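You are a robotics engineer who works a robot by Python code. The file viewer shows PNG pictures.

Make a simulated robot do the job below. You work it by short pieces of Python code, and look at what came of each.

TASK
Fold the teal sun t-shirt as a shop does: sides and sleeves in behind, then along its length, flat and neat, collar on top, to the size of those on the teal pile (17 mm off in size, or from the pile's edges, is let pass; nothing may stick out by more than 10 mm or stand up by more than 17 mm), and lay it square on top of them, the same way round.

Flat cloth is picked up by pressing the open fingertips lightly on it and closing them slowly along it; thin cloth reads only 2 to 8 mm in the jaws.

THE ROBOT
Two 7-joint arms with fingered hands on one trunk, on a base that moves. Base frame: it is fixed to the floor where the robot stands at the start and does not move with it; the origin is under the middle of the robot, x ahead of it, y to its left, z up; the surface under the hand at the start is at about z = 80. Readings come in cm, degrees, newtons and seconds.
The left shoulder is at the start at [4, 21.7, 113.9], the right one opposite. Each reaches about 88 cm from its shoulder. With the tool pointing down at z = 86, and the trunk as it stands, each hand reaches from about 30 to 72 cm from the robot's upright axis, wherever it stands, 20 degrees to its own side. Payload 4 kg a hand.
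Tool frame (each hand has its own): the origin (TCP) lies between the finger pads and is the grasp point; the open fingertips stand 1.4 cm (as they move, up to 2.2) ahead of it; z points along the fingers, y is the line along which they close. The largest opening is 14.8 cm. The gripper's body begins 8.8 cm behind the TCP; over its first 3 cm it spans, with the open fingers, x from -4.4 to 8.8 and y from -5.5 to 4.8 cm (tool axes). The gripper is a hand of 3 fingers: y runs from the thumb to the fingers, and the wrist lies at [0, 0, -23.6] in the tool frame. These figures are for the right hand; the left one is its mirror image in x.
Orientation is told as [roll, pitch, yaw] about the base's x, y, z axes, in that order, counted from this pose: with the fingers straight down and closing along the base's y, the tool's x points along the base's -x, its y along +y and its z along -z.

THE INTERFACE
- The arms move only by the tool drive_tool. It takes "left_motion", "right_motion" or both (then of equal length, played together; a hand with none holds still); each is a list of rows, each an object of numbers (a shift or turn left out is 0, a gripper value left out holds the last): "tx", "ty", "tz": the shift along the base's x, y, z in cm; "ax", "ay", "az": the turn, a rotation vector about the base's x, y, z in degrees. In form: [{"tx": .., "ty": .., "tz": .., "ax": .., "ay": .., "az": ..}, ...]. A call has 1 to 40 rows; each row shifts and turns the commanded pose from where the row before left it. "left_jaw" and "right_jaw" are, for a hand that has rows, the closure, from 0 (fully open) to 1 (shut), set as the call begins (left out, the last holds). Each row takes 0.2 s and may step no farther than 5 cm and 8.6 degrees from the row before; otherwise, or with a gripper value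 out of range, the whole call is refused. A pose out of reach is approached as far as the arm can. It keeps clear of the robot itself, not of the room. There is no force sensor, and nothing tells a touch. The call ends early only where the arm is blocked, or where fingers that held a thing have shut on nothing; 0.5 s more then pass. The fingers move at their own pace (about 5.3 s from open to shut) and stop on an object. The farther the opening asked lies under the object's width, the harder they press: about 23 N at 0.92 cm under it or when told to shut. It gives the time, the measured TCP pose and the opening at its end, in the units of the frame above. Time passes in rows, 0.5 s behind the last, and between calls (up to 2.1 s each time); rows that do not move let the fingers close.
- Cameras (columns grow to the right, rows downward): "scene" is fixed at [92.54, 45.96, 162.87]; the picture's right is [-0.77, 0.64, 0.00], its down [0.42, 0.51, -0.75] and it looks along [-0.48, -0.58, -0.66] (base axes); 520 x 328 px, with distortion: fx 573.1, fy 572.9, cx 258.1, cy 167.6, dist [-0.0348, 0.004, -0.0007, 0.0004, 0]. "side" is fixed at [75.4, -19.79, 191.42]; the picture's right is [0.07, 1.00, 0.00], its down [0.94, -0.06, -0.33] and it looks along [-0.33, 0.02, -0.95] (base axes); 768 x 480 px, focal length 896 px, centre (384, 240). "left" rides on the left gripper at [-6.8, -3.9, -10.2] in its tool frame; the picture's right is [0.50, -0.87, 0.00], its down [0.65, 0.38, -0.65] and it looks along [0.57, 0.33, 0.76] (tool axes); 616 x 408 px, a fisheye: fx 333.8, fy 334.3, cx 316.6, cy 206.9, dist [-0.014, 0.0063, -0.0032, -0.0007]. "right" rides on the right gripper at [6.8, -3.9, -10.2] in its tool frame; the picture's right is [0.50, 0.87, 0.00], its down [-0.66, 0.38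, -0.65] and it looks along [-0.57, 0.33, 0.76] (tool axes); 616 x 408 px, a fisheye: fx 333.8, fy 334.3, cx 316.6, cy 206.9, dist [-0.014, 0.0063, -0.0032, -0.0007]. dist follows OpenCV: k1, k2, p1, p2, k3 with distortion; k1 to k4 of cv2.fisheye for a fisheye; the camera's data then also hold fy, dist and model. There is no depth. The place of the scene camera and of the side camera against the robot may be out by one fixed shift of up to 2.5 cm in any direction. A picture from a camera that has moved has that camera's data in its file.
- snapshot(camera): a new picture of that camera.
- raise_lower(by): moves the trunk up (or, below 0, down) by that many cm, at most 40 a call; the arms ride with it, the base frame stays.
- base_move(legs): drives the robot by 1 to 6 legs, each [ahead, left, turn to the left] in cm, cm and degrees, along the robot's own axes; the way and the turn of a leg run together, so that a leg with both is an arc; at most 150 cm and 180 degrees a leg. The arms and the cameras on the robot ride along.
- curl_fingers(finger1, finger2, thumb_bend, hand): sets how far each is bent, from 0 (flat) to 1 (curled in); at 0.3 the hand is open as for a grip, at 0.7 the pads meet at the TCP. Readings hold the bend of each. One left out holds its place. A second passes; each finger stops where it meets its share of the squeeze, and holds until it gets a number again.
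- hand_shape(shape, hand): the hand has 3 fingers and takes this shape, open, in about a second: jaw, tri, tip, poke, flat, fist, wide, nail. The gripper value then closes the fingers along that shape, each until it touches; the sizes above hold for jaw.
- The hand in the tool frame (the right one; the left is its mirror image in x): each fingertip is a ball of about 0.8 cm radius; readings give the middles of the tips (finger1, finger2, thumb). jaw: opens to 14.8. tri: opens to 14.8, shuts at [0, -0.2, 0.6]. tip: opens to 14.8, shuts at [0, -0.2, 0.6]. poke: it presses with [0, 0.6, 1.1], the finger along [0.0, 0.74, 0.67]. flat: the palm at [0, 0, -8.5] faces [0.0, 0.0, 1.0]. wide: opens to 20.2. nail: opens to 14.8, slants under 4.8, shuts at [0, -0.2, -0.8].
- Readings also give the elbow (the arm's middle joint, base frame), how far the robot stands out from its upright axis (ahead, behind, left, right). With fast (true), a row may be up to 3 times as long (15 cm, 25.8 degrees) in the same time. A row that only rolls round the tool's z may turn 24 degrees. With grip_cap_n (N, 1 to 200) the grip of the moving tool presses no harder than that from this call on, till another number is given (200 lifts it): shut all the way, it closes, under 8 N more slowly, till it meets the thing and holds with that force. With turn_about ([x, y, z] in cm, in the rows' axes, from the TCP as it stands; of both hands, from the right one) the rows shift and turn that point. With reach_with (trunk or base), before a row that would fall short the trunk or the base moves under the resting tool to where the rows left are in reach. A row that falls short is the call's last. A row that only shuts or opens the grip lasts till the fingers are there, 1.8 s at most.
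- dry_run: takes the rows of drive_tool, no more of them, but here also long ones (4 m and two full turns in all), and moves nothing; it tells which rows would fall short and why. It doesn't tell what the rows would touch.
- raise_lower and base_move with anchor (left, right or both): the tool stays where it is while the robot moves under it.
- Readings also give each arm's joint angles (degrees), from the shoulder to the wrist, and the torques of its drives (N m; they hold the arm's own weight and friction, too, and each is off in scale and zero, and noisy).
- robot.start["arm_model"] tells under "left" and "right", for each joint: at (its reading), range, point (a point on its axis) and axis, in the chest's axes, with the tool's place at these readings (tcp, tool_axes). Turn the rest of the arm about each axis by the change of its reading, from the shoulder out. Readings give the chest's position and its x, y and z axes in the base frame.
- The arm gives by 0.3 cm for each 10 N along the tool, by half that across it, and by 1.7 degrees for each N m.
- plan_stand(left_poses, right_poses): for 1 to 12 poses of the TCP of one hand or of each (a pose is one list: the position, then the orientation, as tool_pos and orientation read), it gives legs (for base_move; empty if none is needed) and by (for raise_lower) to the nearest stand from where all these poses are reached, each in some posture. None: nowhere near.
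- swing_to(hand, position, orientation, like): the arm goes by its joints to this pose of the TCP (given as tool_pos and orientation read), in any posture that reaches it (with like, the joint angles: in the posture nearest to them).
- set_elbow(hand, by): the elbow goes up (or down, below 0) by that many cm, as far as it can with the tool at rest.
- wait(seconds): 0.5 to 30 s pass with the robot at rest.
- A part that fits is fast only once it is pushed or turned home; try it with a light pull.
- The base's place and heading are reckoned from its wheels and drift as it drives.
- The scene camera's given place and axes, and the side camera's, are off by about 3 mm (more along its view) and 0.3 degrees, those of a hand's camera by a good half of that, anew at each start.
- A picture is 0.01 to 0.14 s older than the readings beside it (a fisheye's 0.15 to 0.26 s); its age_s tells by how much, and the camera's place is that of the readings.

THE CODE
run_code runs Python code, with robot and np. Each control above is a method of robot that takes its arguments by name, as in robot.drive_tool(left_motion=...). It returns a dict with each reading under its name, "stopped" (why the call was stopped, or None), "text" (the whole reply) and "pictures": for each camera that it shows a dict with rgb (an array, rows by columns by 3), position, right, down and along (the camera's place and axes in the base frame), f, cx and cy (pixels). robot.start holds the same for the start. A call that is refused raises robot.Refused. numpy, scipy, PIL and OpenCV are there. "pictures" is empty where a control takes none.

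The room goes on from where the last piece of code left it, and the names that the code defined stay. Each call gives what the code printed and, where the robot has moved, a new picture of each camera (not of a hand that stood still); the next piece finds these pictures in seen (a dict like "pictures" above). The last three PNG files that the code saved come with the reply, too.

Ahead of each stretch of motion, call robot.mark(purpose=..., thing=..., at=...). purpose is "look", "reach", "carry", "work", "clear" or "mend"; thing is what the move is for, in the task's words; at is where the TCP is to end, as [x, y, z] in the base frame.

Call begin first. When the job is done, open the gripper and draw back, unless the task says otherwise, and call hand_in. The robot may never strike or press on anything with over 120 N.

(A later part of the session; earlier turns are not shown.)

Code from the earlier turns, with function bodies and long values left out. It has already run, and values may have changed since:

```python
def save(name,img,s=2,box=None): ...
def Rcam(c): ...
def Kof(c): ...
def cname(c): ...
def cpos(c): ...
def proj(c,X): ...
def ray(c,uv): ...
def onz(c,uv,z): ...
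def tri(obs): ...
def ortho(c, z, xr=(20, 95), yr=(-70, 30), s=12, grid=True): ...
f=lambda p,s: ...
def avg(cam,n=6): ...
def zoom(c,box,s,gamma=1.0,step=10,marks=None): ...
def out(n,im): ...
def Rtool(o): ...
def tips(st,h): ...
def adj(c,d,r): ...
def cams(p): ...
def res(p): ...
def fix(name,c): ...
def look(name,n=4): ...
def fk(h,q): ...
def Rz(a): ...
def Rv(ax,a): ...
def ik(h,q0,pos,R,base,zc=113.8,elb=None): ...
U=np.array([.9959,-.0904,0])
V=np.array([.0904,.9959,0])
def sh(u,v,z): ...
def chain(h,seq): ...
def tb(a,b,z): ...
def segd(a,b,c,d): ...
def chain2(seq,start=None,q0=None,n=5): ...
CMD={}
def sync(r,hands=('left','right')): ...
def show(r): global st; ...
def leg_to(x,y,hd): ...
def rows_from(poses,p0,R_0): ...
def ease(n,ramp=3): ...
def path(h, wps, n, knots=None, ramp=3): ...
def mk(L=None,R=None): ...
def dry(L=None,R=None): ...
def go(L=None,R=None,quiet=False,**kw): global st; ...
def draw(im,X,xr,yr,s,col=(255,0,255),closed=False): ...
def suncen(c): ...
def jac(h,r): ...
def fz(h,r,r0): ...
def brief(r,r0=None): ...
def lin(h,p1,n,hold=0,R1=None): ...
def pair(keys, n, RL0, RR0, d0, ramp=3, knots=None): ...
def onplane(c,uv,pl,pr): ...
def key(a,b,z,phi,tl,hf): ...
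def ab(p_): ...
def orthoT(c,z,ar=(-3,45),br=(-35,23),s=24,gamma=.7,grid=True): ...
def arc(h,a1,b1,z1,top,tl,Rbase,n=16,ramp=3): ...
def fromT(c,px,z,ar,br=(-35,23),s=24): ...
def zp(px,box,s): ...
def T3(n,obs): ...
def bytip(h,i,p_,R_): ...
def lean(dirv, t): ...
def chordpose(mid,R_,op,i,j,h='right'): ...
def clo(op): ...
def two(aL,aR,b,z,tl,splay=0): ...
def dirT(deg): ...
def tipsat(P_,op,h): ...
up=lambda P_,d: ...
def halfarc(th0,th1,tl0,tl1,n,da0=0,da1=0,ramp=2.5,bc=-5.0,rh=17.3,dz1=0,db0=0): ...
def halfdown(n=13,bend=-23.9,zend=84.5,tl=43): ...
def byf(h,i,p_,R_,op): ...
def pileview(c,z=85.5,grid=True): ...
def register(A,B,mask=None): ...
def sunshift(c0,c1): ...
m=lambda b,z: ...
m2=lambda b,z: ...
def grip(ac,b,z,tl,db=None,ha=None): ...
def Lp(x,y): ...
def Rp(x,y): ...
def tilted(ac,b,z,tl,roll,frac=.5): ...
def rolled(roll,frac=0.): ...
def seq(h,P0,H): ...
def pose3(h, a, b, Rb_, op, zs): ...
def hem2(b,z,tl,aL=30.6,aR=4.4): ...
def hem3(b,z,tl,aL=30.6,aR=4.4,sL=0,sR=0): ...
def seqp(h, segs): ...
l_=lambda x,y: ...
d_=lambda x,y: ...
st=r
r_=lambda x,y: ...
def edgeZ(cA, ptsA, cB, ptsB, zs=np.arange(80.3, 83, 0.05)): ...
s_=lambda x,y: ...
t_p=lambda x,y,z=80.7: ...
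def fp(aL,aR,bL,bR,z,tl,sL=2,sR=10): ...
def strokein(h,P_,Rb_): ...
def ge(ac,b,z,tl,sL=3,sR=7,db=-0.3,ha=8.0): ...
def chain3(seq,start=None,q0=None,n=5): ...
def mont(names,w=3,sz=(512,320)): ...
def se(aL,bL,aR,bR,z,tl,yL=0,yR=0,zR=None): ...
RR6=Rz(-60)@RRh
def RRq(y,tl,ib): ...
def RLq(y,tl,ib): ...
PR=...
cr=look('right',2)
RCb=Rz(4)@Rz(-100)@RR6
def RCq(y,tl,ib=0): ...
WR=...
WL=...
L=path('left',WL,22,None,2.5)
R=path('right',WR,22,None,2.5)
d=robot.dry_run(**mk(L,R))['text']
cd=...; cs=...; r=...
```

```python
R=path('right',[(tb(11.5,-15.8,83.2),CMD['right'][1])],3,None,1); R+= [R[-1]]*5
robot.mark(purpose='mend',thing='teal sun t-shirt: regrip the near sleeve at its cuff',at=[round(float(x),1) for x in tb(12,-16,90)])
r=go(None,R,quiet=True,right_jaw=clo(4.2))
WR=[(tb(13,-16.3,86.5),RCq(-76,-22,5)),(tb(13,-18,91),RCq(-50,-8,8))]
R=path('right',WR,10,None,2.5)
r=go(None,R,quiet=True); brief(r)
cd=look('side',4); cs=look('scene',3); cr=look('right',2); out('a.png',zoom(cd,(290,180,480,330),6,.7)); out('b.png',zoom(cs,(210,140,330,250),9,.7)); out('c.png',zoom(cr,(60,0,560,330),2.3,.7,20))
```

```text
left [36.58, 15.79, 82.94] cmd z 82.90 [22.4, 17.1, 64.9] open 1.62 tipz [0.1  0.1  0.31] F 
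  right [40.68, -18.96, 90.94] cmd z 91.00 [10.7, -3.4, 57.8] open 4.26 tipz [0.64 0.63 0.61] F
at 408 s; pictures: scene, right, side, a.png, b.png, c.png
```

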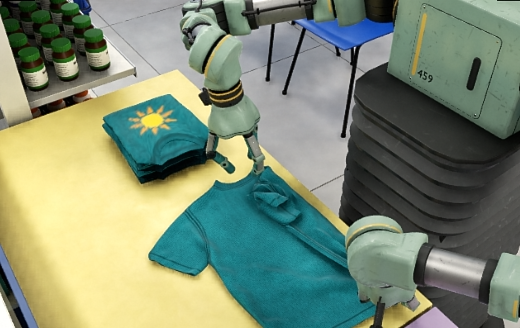

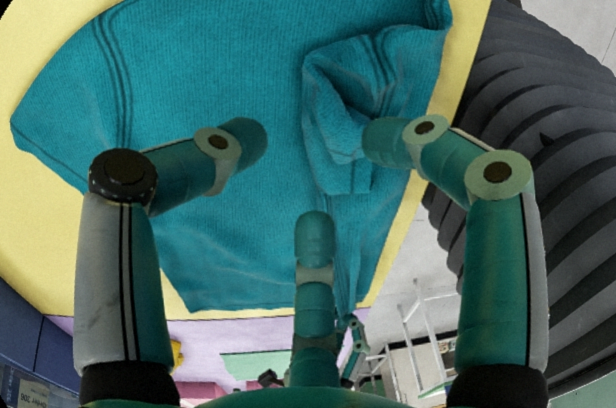

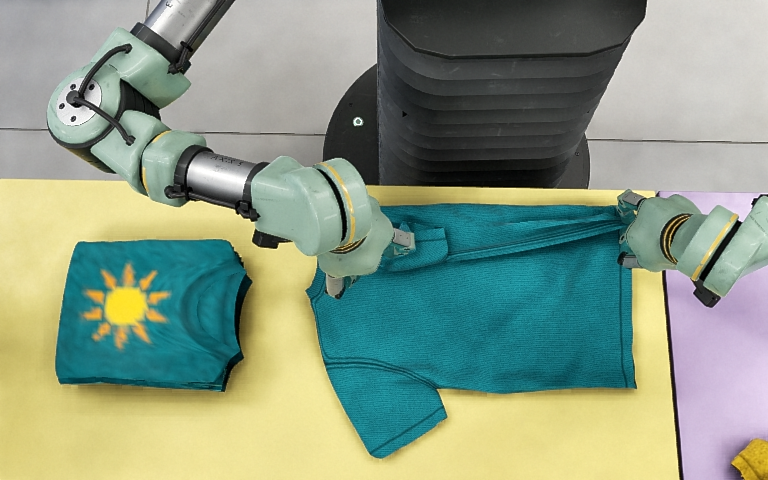

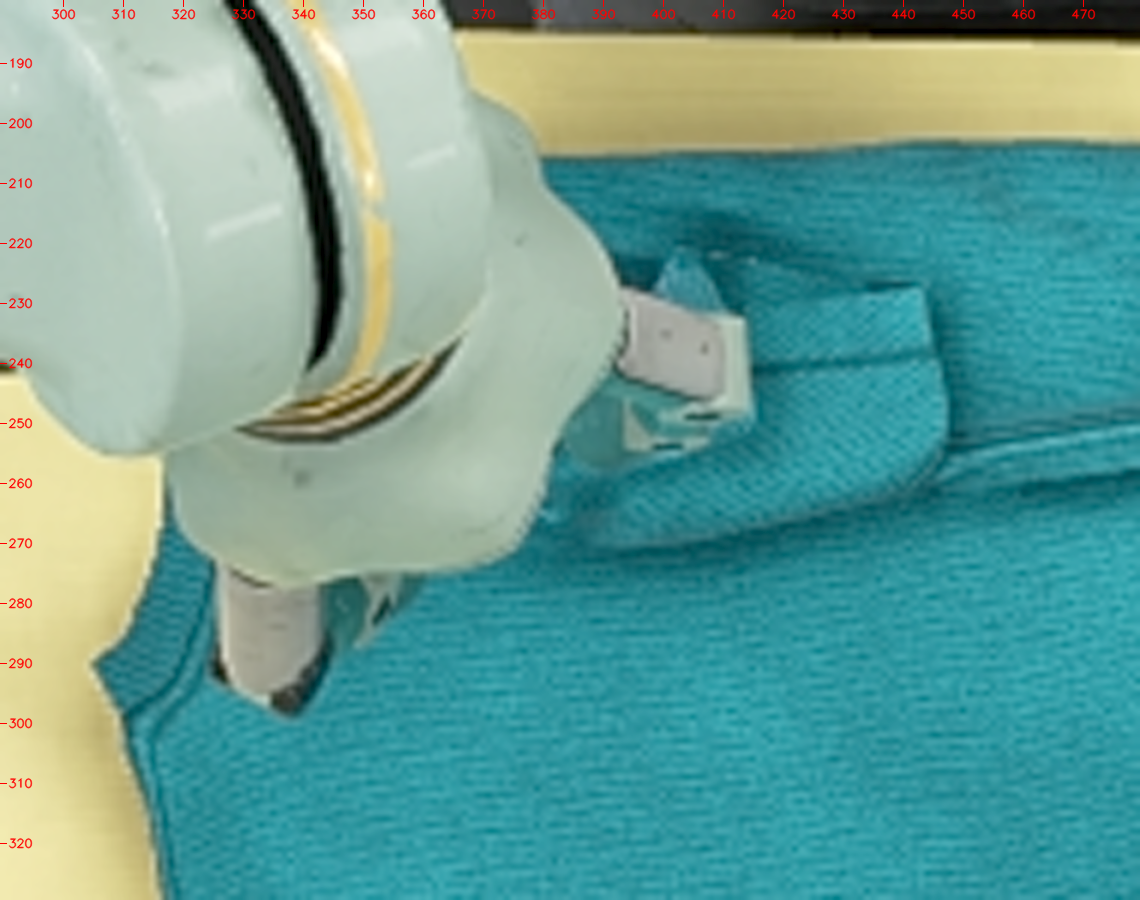

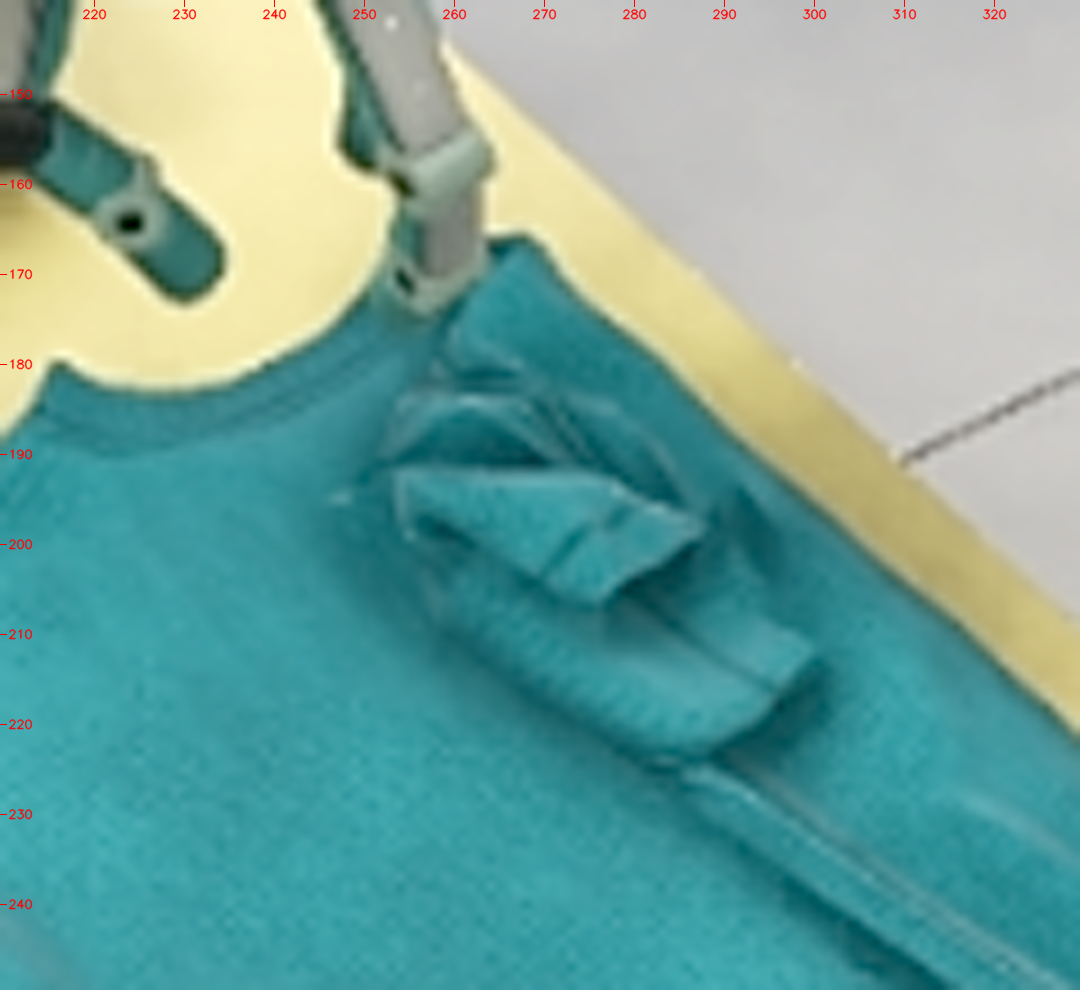

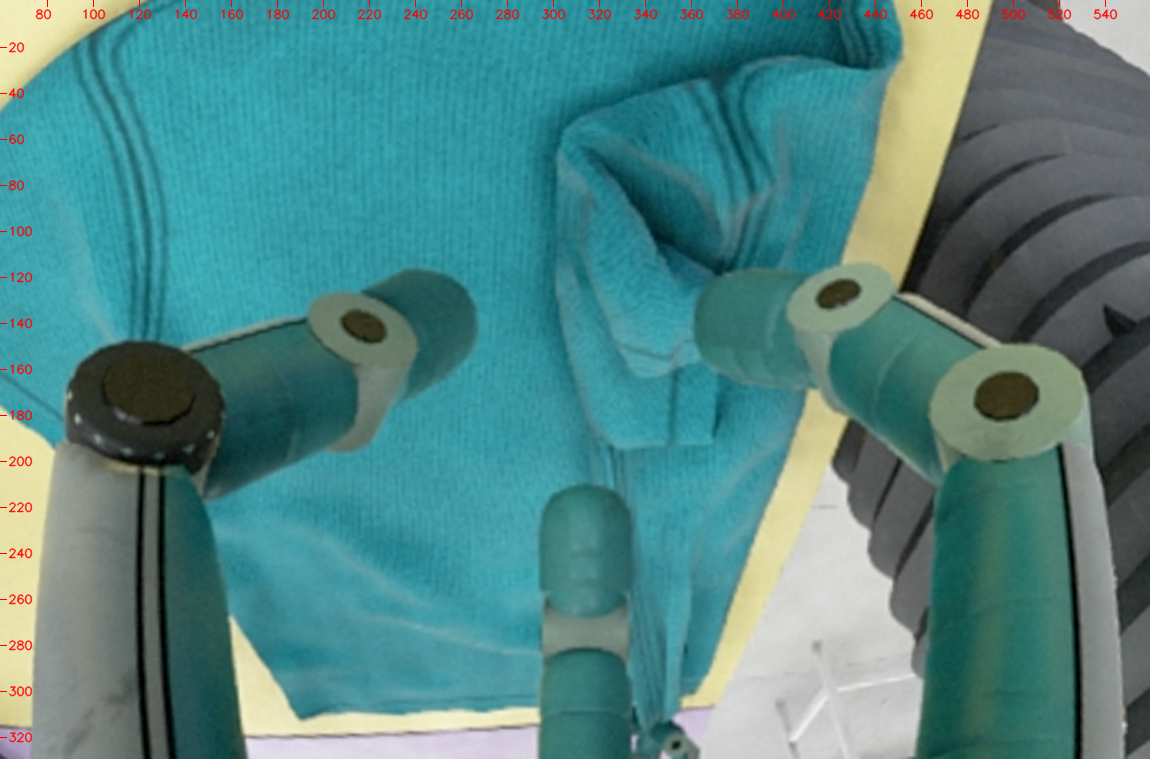

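```python
T3('cuff bottom',[(cs,(301,212)),(cd,(443,228)),(cr,(370,193))])
T3('cuff top corner',[(cs,(276,206)),(cr,(343,164))])
T3('kink',[(cs,(288,198)),(cd,(403,221))])
T3('mid',[(cs,(292,195)),(cd,(412,222))])
T3('stitch end',[(cs,(295,217)),(cd,(445,239)),(cr,(352,193))])
T3('armpit',[(cs,(286,224)),(cd,(444,259))])
T3('tuft',[(cs,(254,193)),(cr,(310,58))])
T3('sh tip',[(cs,(258,180)),(cr,(368,33))])
T3('sh fold',[(cs,(267,166)),(cr,(449,27))])
print([ab(p).round(1) for p in tips(st,'right')])
out('a.png',orthoT(cs,82.5,(0,16),(-25,-3),45,.6))
```

```text
cuff bottom [ 6.5  -7.74 82.19] [0.03, 0.04, 0.01]
cuff top corner [  9.52 -11.51  82.65] [0.24, 0.24]
kink [  5.52 -12.97  81.33] [0.15, 0.15]
mid [  5.95 -11.73  83.2 ] [0.22, 0.22]
stitch end [ 7.97 -7.52 81.89] [0.09, 0.07, 0.06]
armpit [10.36 -7.51 81.29] [0.12, 0.12]
tuft [ 11.12 -18.38  81.02] [0.72, 0.72]
sh tip [  8.24 -20.54  81.59] [0.38, 0.38]
sh fold [  4.39 -22.06  82.8 ] [0.12, 0.12]
[array([ 10.5, -19.4,  90.4]), array([ 12.8, -14.8,  90.7]), array([ 15.4, -19. ,  89.8])]
at 408 s; pictures: a.png
```

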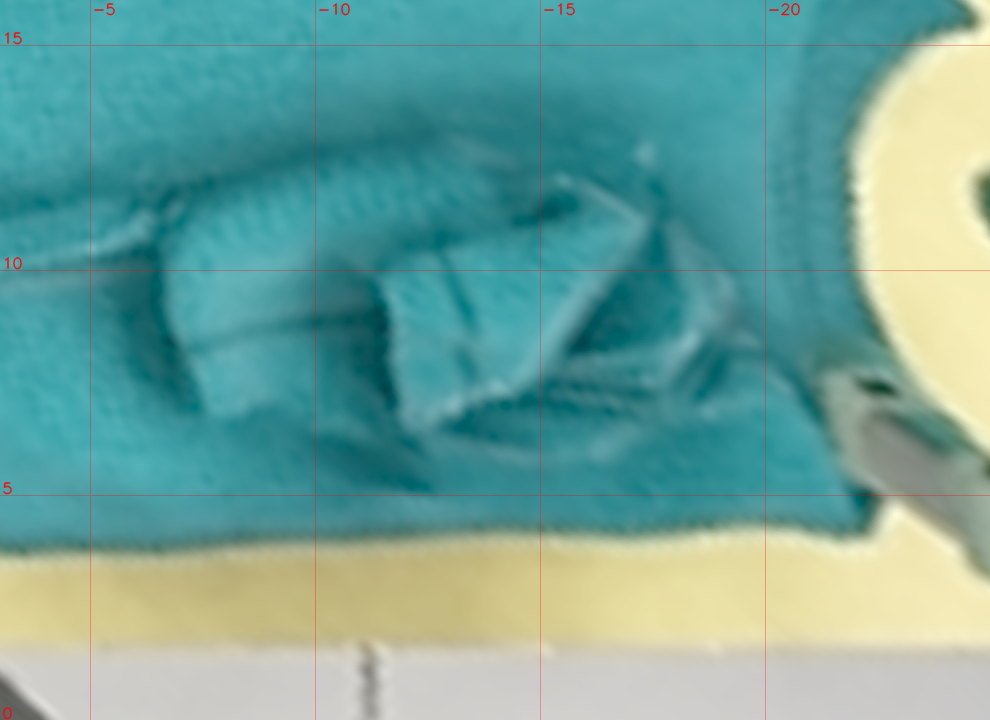

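```python
RC2=Rz(-60)@RR6   # yaw ~145: finger 2 on the near side
PR=pose3('right',7.4,-12.0,RC2,3.8,[82.15,81.95,82.15])
print(tipsat(PR,3.8,'right'),ab(PR[0]))
R=path('right',[(tb(9.5,-14,89.5),lean(V,4)@lean(U,-4)@Rz(-30)@RC2),up(PR,3.2),PR],17,[0,.45,.78,1],2)
d=robot.dry_run(**mk(None,R))['text']; print(d[:300])
if d.startswith('every'):
    robot.mark(purpose='mend',thing='teal sun t-shirt: regrip the near sleeve at its cuff',at=[round(float(x),1) for x in R[-1][0]])
    r=go(None,R,quiet=True,right_jaw=clo(3.8)); brief(r)
    cs=look('scene',3); cr=look('right',2); out('b.png',zoom(cs,(210,140,330,250),8,.7)); out('c.png',zoom(cr,(160,20,480,290),3.4,.6,20))
```

```text
[[  8.75 -14.34  82.15]
 [  4.7  -12.    81.95]
 [  8.75  -9.66  82.15]] [  7.37 -12.    82.68]
every row is in reach
right fingertips at the last pose, as now bent (base frame): [[36.9, -15.1, 82.1], [32.7, -12.3, 81.9], [37.3, -10.1, 82.1]]
  left [36.57, 15.82, 82.94] cmd z 82.90 [22.4, 17.2, 64.9] open 1.62 tipz [0.1  0.1  0.31] F 
  right [35.57, -12.47, 82.71] cmd z 82.68 [-1.6, 2.6, 144.9] open 3.77 tipz [0.62 0.56 0.62] F
at 414 s; pictures: scene, right, side, b.png, c.png
```

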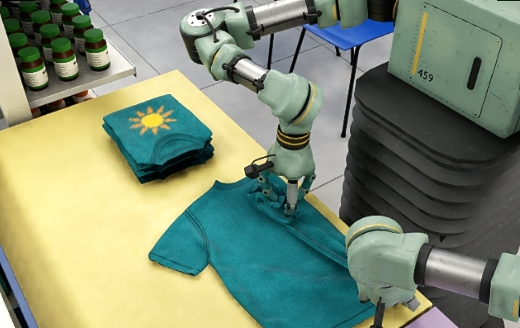

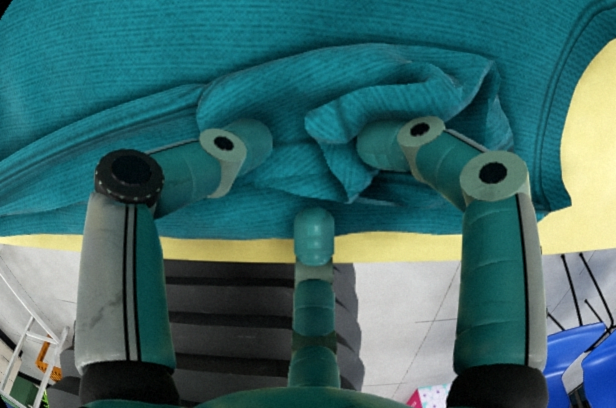

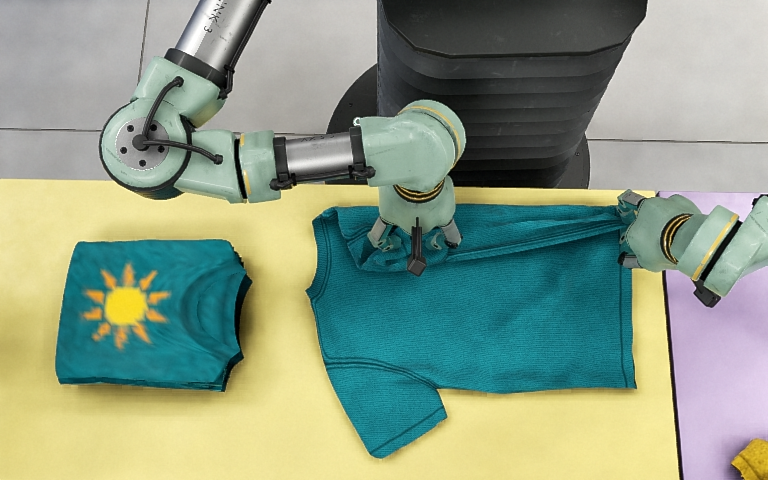

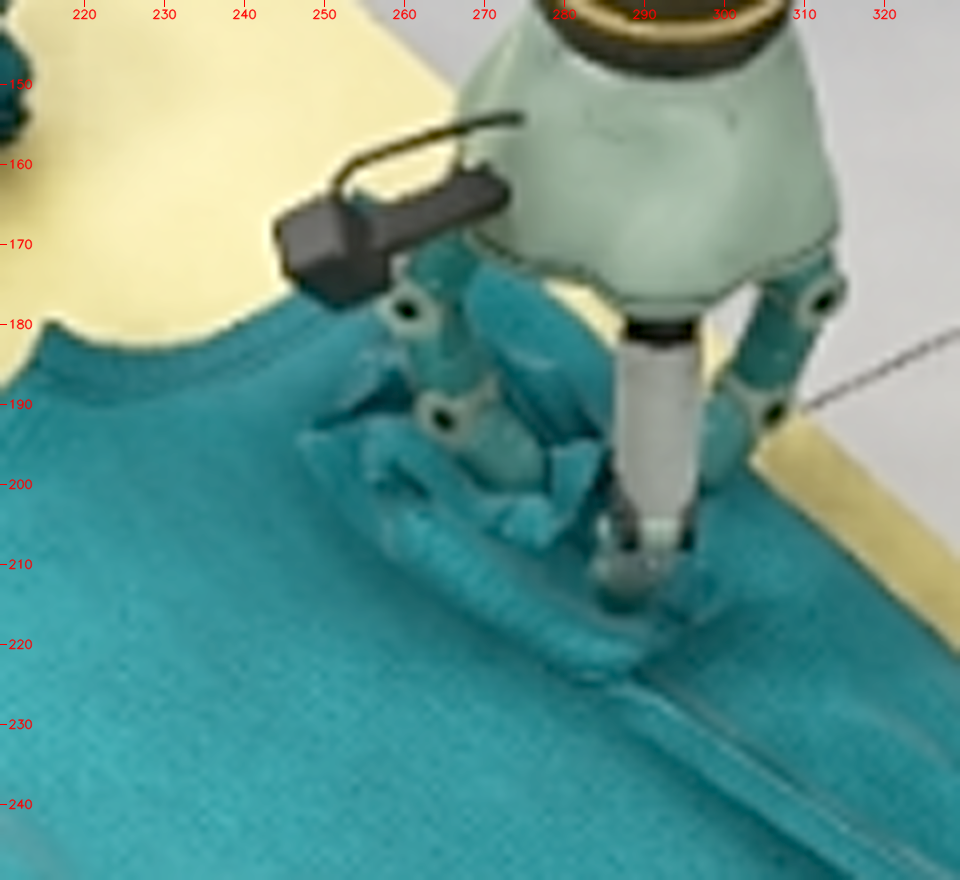

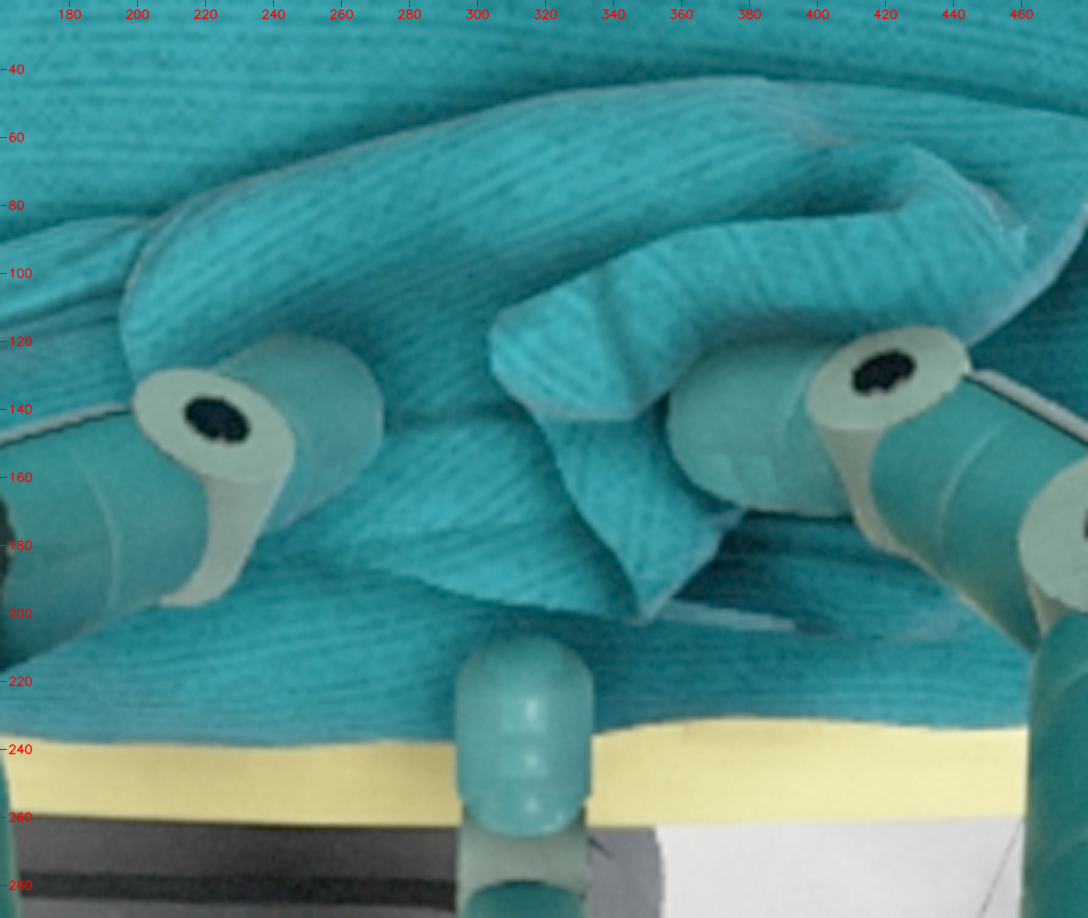

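```python
R=lin('right',PR[0]+[0,0,-.05],2,7)
r=go(None,R,quiet=True,right_jaw=1); print(r['right_fingertips'],r['right_opening'])
def RC2q(y,tl,ib=0): return lean(U,tl)@lean(V,ib)@Rz(y)@RC2
WR=[(tb(7.3,-12.2,87),RC2q(3,-2)),(tb(5,-13,92.5),RC2q(10,-6)),(tb(2.8,-13.3,96),RC2q(15,-9))]
WL=[(tb(5,16.1,84),RLq(-25,-22,7)),(tb(3.3,16.1,85.8),RLq(-25,-15,7)),(tb(1.8,16.1,87),RLq(-25,-10,7))]
L=path('left',WL,16,None,2.5); R=path('right',WR,16,None,2.5)
d=robot.dry_run(**mk(L,R))['text']; print(d[:300])
if d.startswith('every'):
    robot.mark(purpose='work',thing='teal sun t-shirt: fold the near side and sleeve in behind',at=[round(float(x),1) for x in tb(15,-13,83)])
    r=go(L,R,quiet=True); brief(r)
    cd=look('side',4); cs=look('scene',3); out('a.png',orthoT(cd,81,(-5,39),(-32,23),21)); out('b.png',zoom(cs,(180,100,460,328),4,.7))
```

```text
[[0.9, 0.64, 0.65], [-0.68, 0.52, 0.79], [0.06, -0.56, 0.82]] 0.0
every row is in reach
left fingertips at the last pose, as now bent (base frame): [[32.5, 16.8, 86.9], [32.1, 15.8, 87.1], [33.5, 15.6, 86.6]]
right fingertips at the last pose, as now bent (base frame): [[31.4, -14.2, 95.2], [29.9, -13.7, 95.3], [31.0, -12.8, 95.2]]
  left [32.63, 16.24, 87.06] cmd z 87.00 [6.3, 10.8, 60.9] open 1.62 tipz [-0.01  0.1   0.31] F 
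  right [30.91, -13.28, 95.99] cmd z 96.00 [2.3, -8.5, 159.4] open 0.0 tipz [0.64 0.79 0.75] F
at 425 s; pictures: scene, right, left, side, a.png, b.png
```

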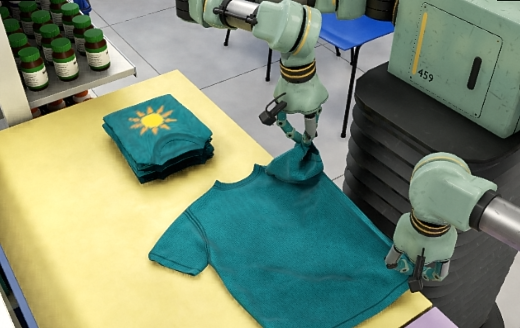

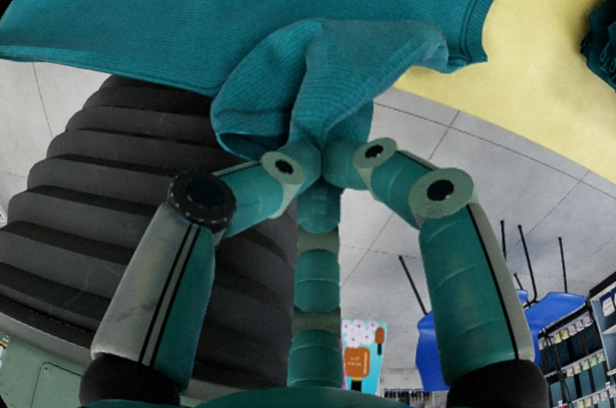

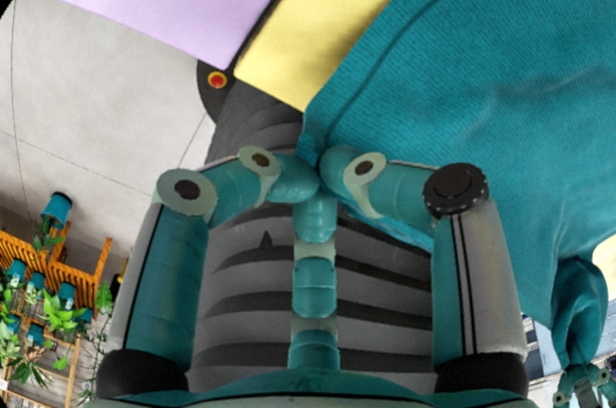

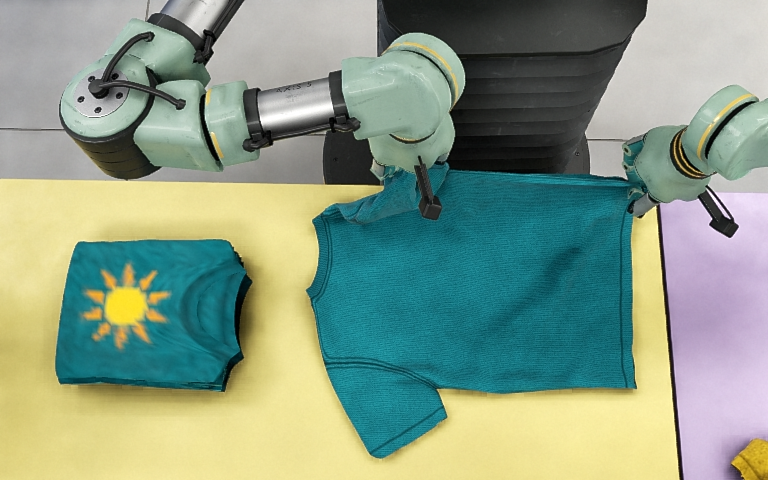

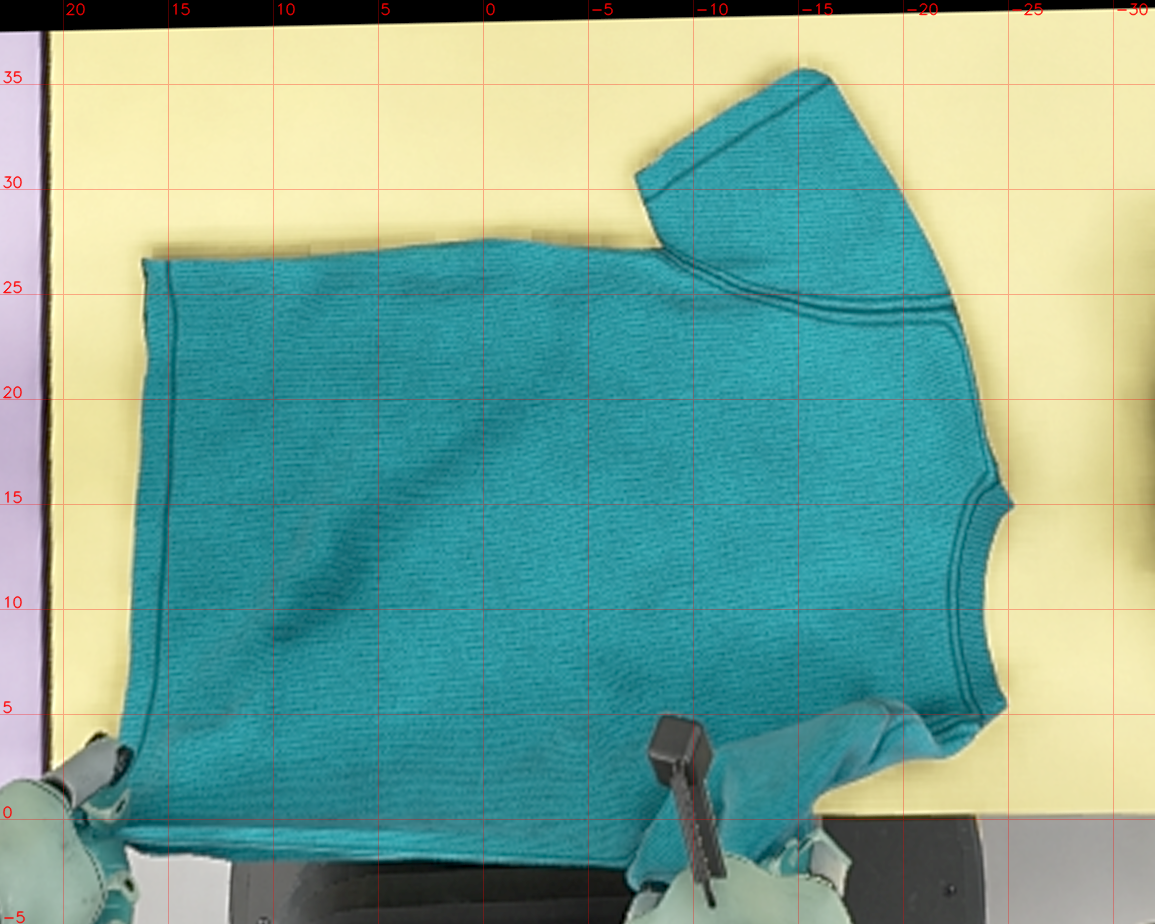

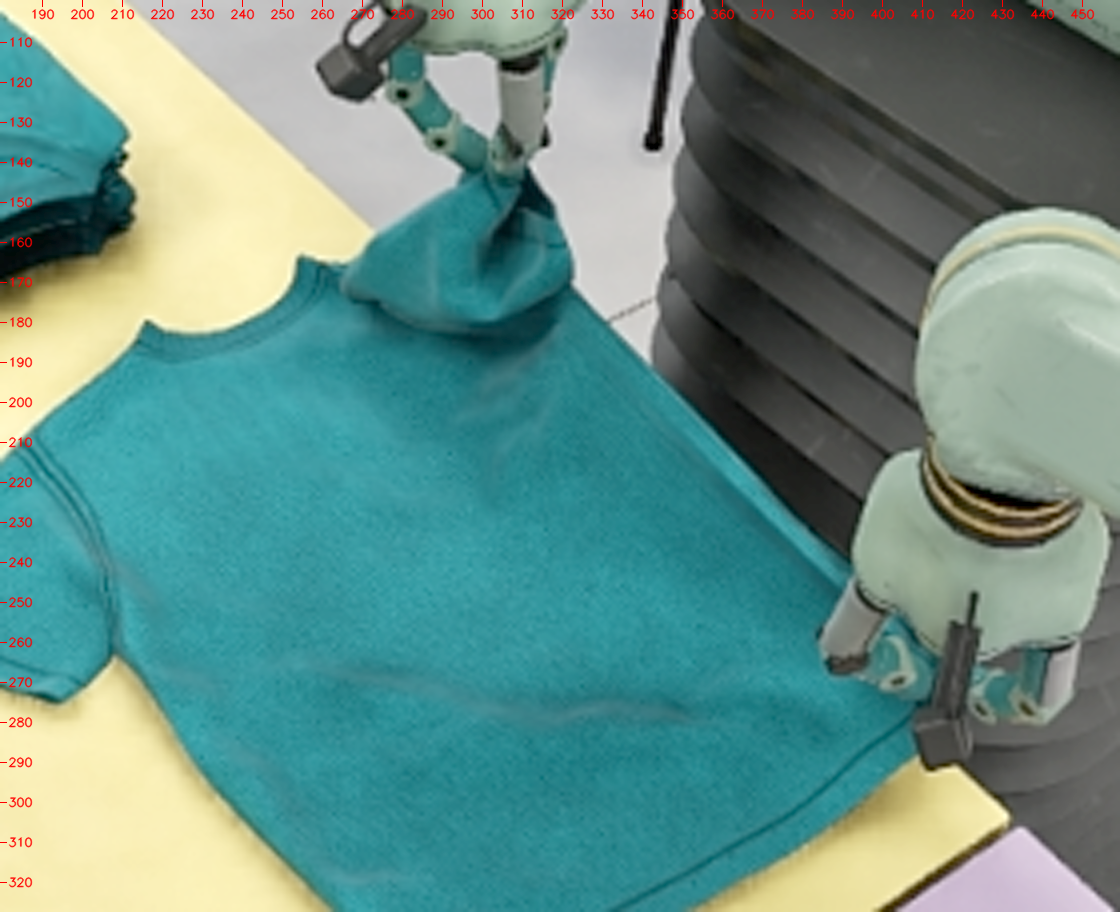

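```python
WR=[(tb(0.6,-14.3,98.6),RC2q(20,-11))]
WL=[(tb(2.2,16.1,87.8),RLq(-25,-9,7))]
L=path('left',WL,7,None,2); R=path('right',WR,7,None,2)
d=robot.dry_run(**mk(L,R))['text']; print(d[:300])
if d.startswith('every'):
    r=go(L,R,quiet=True); brief(r)
    cd=look('side',4); cs=look('scene',3); out('a.png',orthoT(cd,81,(-5,39),(-32,23),21)); out('b.png',zoom(cs,(180,100,460,328),4,.7))
```

```text
every row is in reach
left fingertips at the last pose, as now bent (base frame): [[32.9, 16.7, 87.7], [32.5, 15.8, 87.9], [33.9, 15.6, 87.4]]
right fingertips at the last pose, as now bent (base frame): [[29.1, -15.0, 97.8], [27.6, -14.6, 97.9], [28.6, -13.7, 97.8]]
  left [33.02, 16.17, 87.82] cmd z 87.80 [5.3, 10.6, 60.7] open 1.62 tipz [-0.01  0.1   0.31] F 
  right [28.64, -14.06, 98.61] cmd z 98.60 [1.9, -10.6, 164.4] open 0.0 tipz [0.64 0.77 0.75] F
at 430 s; pictures: scene, right, left, side, a.png, b.png
```

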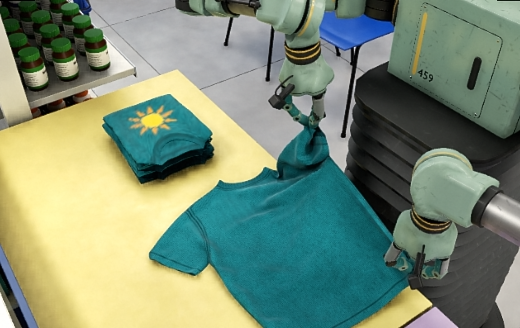

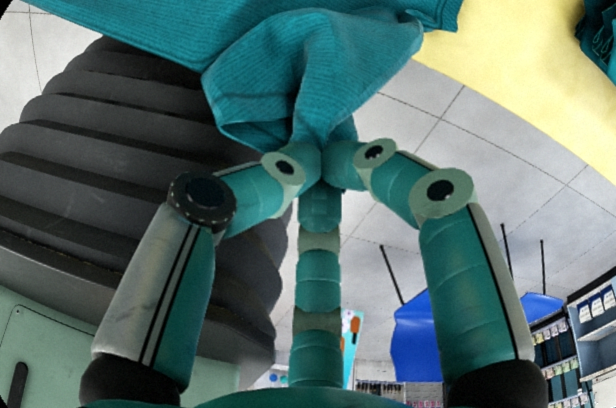

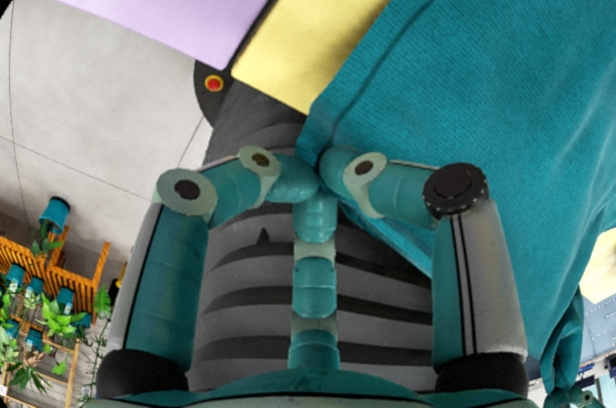

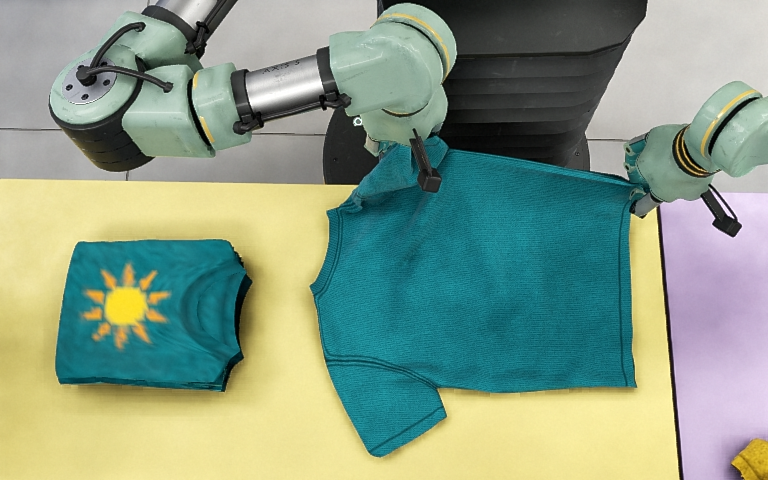

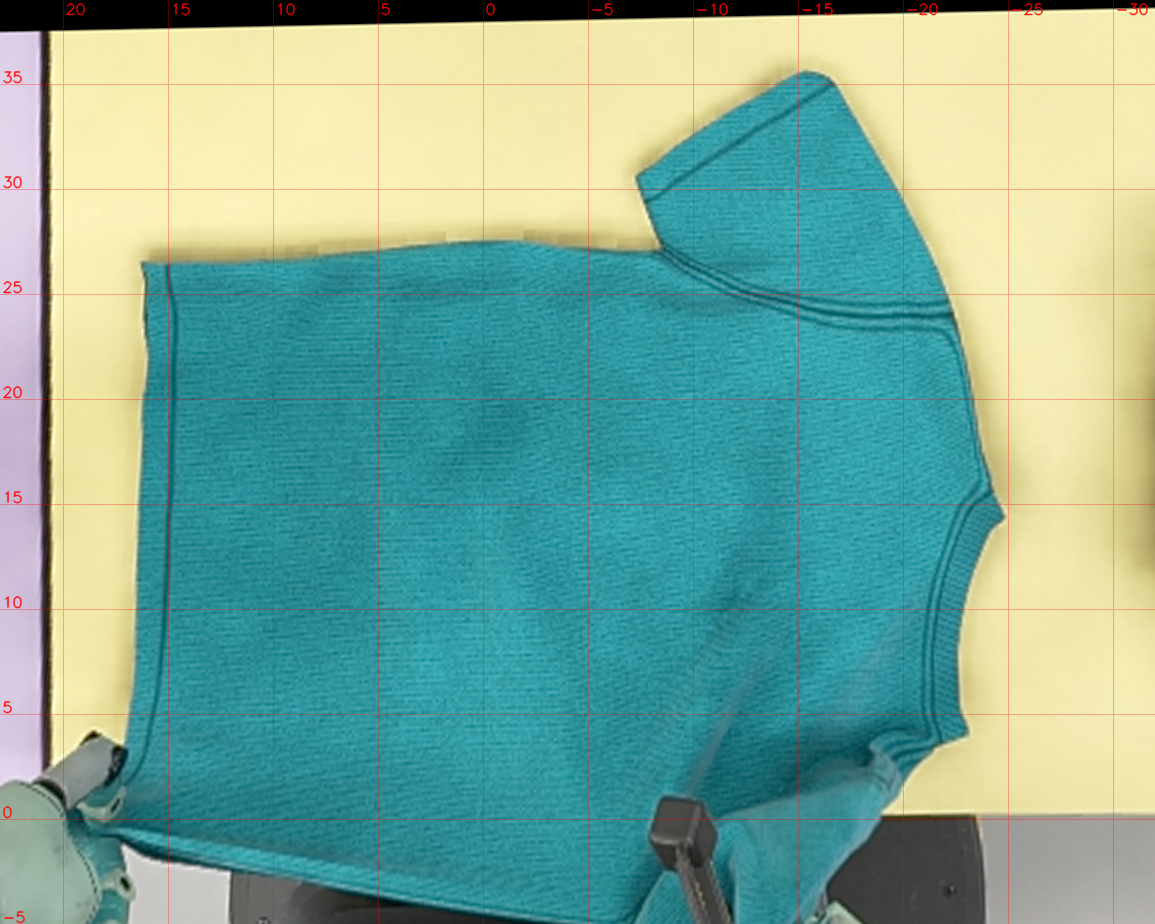

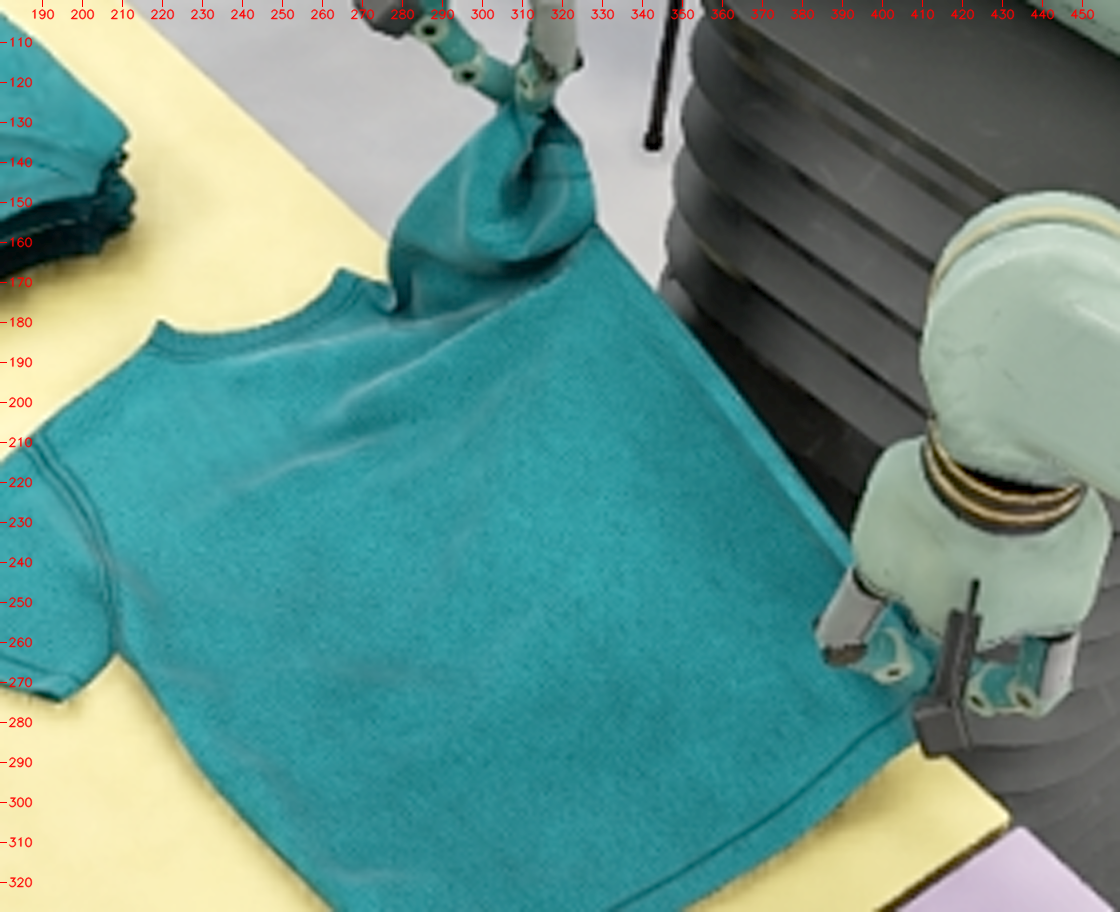

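```python
WR=[(tb(1.0,-14,94),RC2q(22,-11)),(tb(5.5,-13.7,91.8),RC2q(25,-15)),(tb(10.5,-13.4,88.6),RC2q(28,-21)),(tb(14.0,-13.1,83.4),RC2q(30,-27,5))]
WL=[(tb(1.3,16.1,86.5),RLq(-25,-10,7)),(tb(2.8,16.1,85.8),RLq(-25,-15,7)),(tb(4.5,16.1,84.7),RLq(-25,-21,7)),(tb(5.8,16.1,82.9),RLq(-25,-27,7))]
L=path('left',WL,22,None,2.5); R=path('right',WR,22,None,2.5)
d=robot.dry_run(**mk(L,R))['text']; print(d[:300])
if d.startswith('every'):
    robot.mark(purpose='work',thing='teal sun t-shirt: fold the near side and sleeve in behind',at=[round(float(x),1) for x in R[-1][0]])
    r=go(L,R,quiet=True); brief(r)
    cd=look('side',4); cs=look('scene',3); cr=look('right',2); out('a.png',orthoT(cd,81,(-5,39),(-32,23),21)); out('b.png',zoom(cs,(180,100,460,328),4,.7))
```

```text
every row is in reach
left fingertips at the last pose, as now bent (base frame): [[36.4, 16.4, 82.9], [36.1, 15.4, 83.1], [37.3, 15.3, 82.3]]
right fingertips at the last pose, as now bent (base frame): [[42.3, -14.8, 82.4], [41.0, -14.6, 83.0], [41.8, -13.6, 82.7]]
  left [36.59, 15.87, 82.89] cmd z 82.90 [22.5, 17.1, 64.8] open 1.62 tipz [0.15 0.1  0.31] F 
  right [42.09, -14.17, 83.44] cmd z 83.40 [-4.9, -26.8, 174.7] open 0.0 tipz [0.64 0.8  0.75] F
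at 438 s; pictures: scene, right, left, side, a.png, b.png
```

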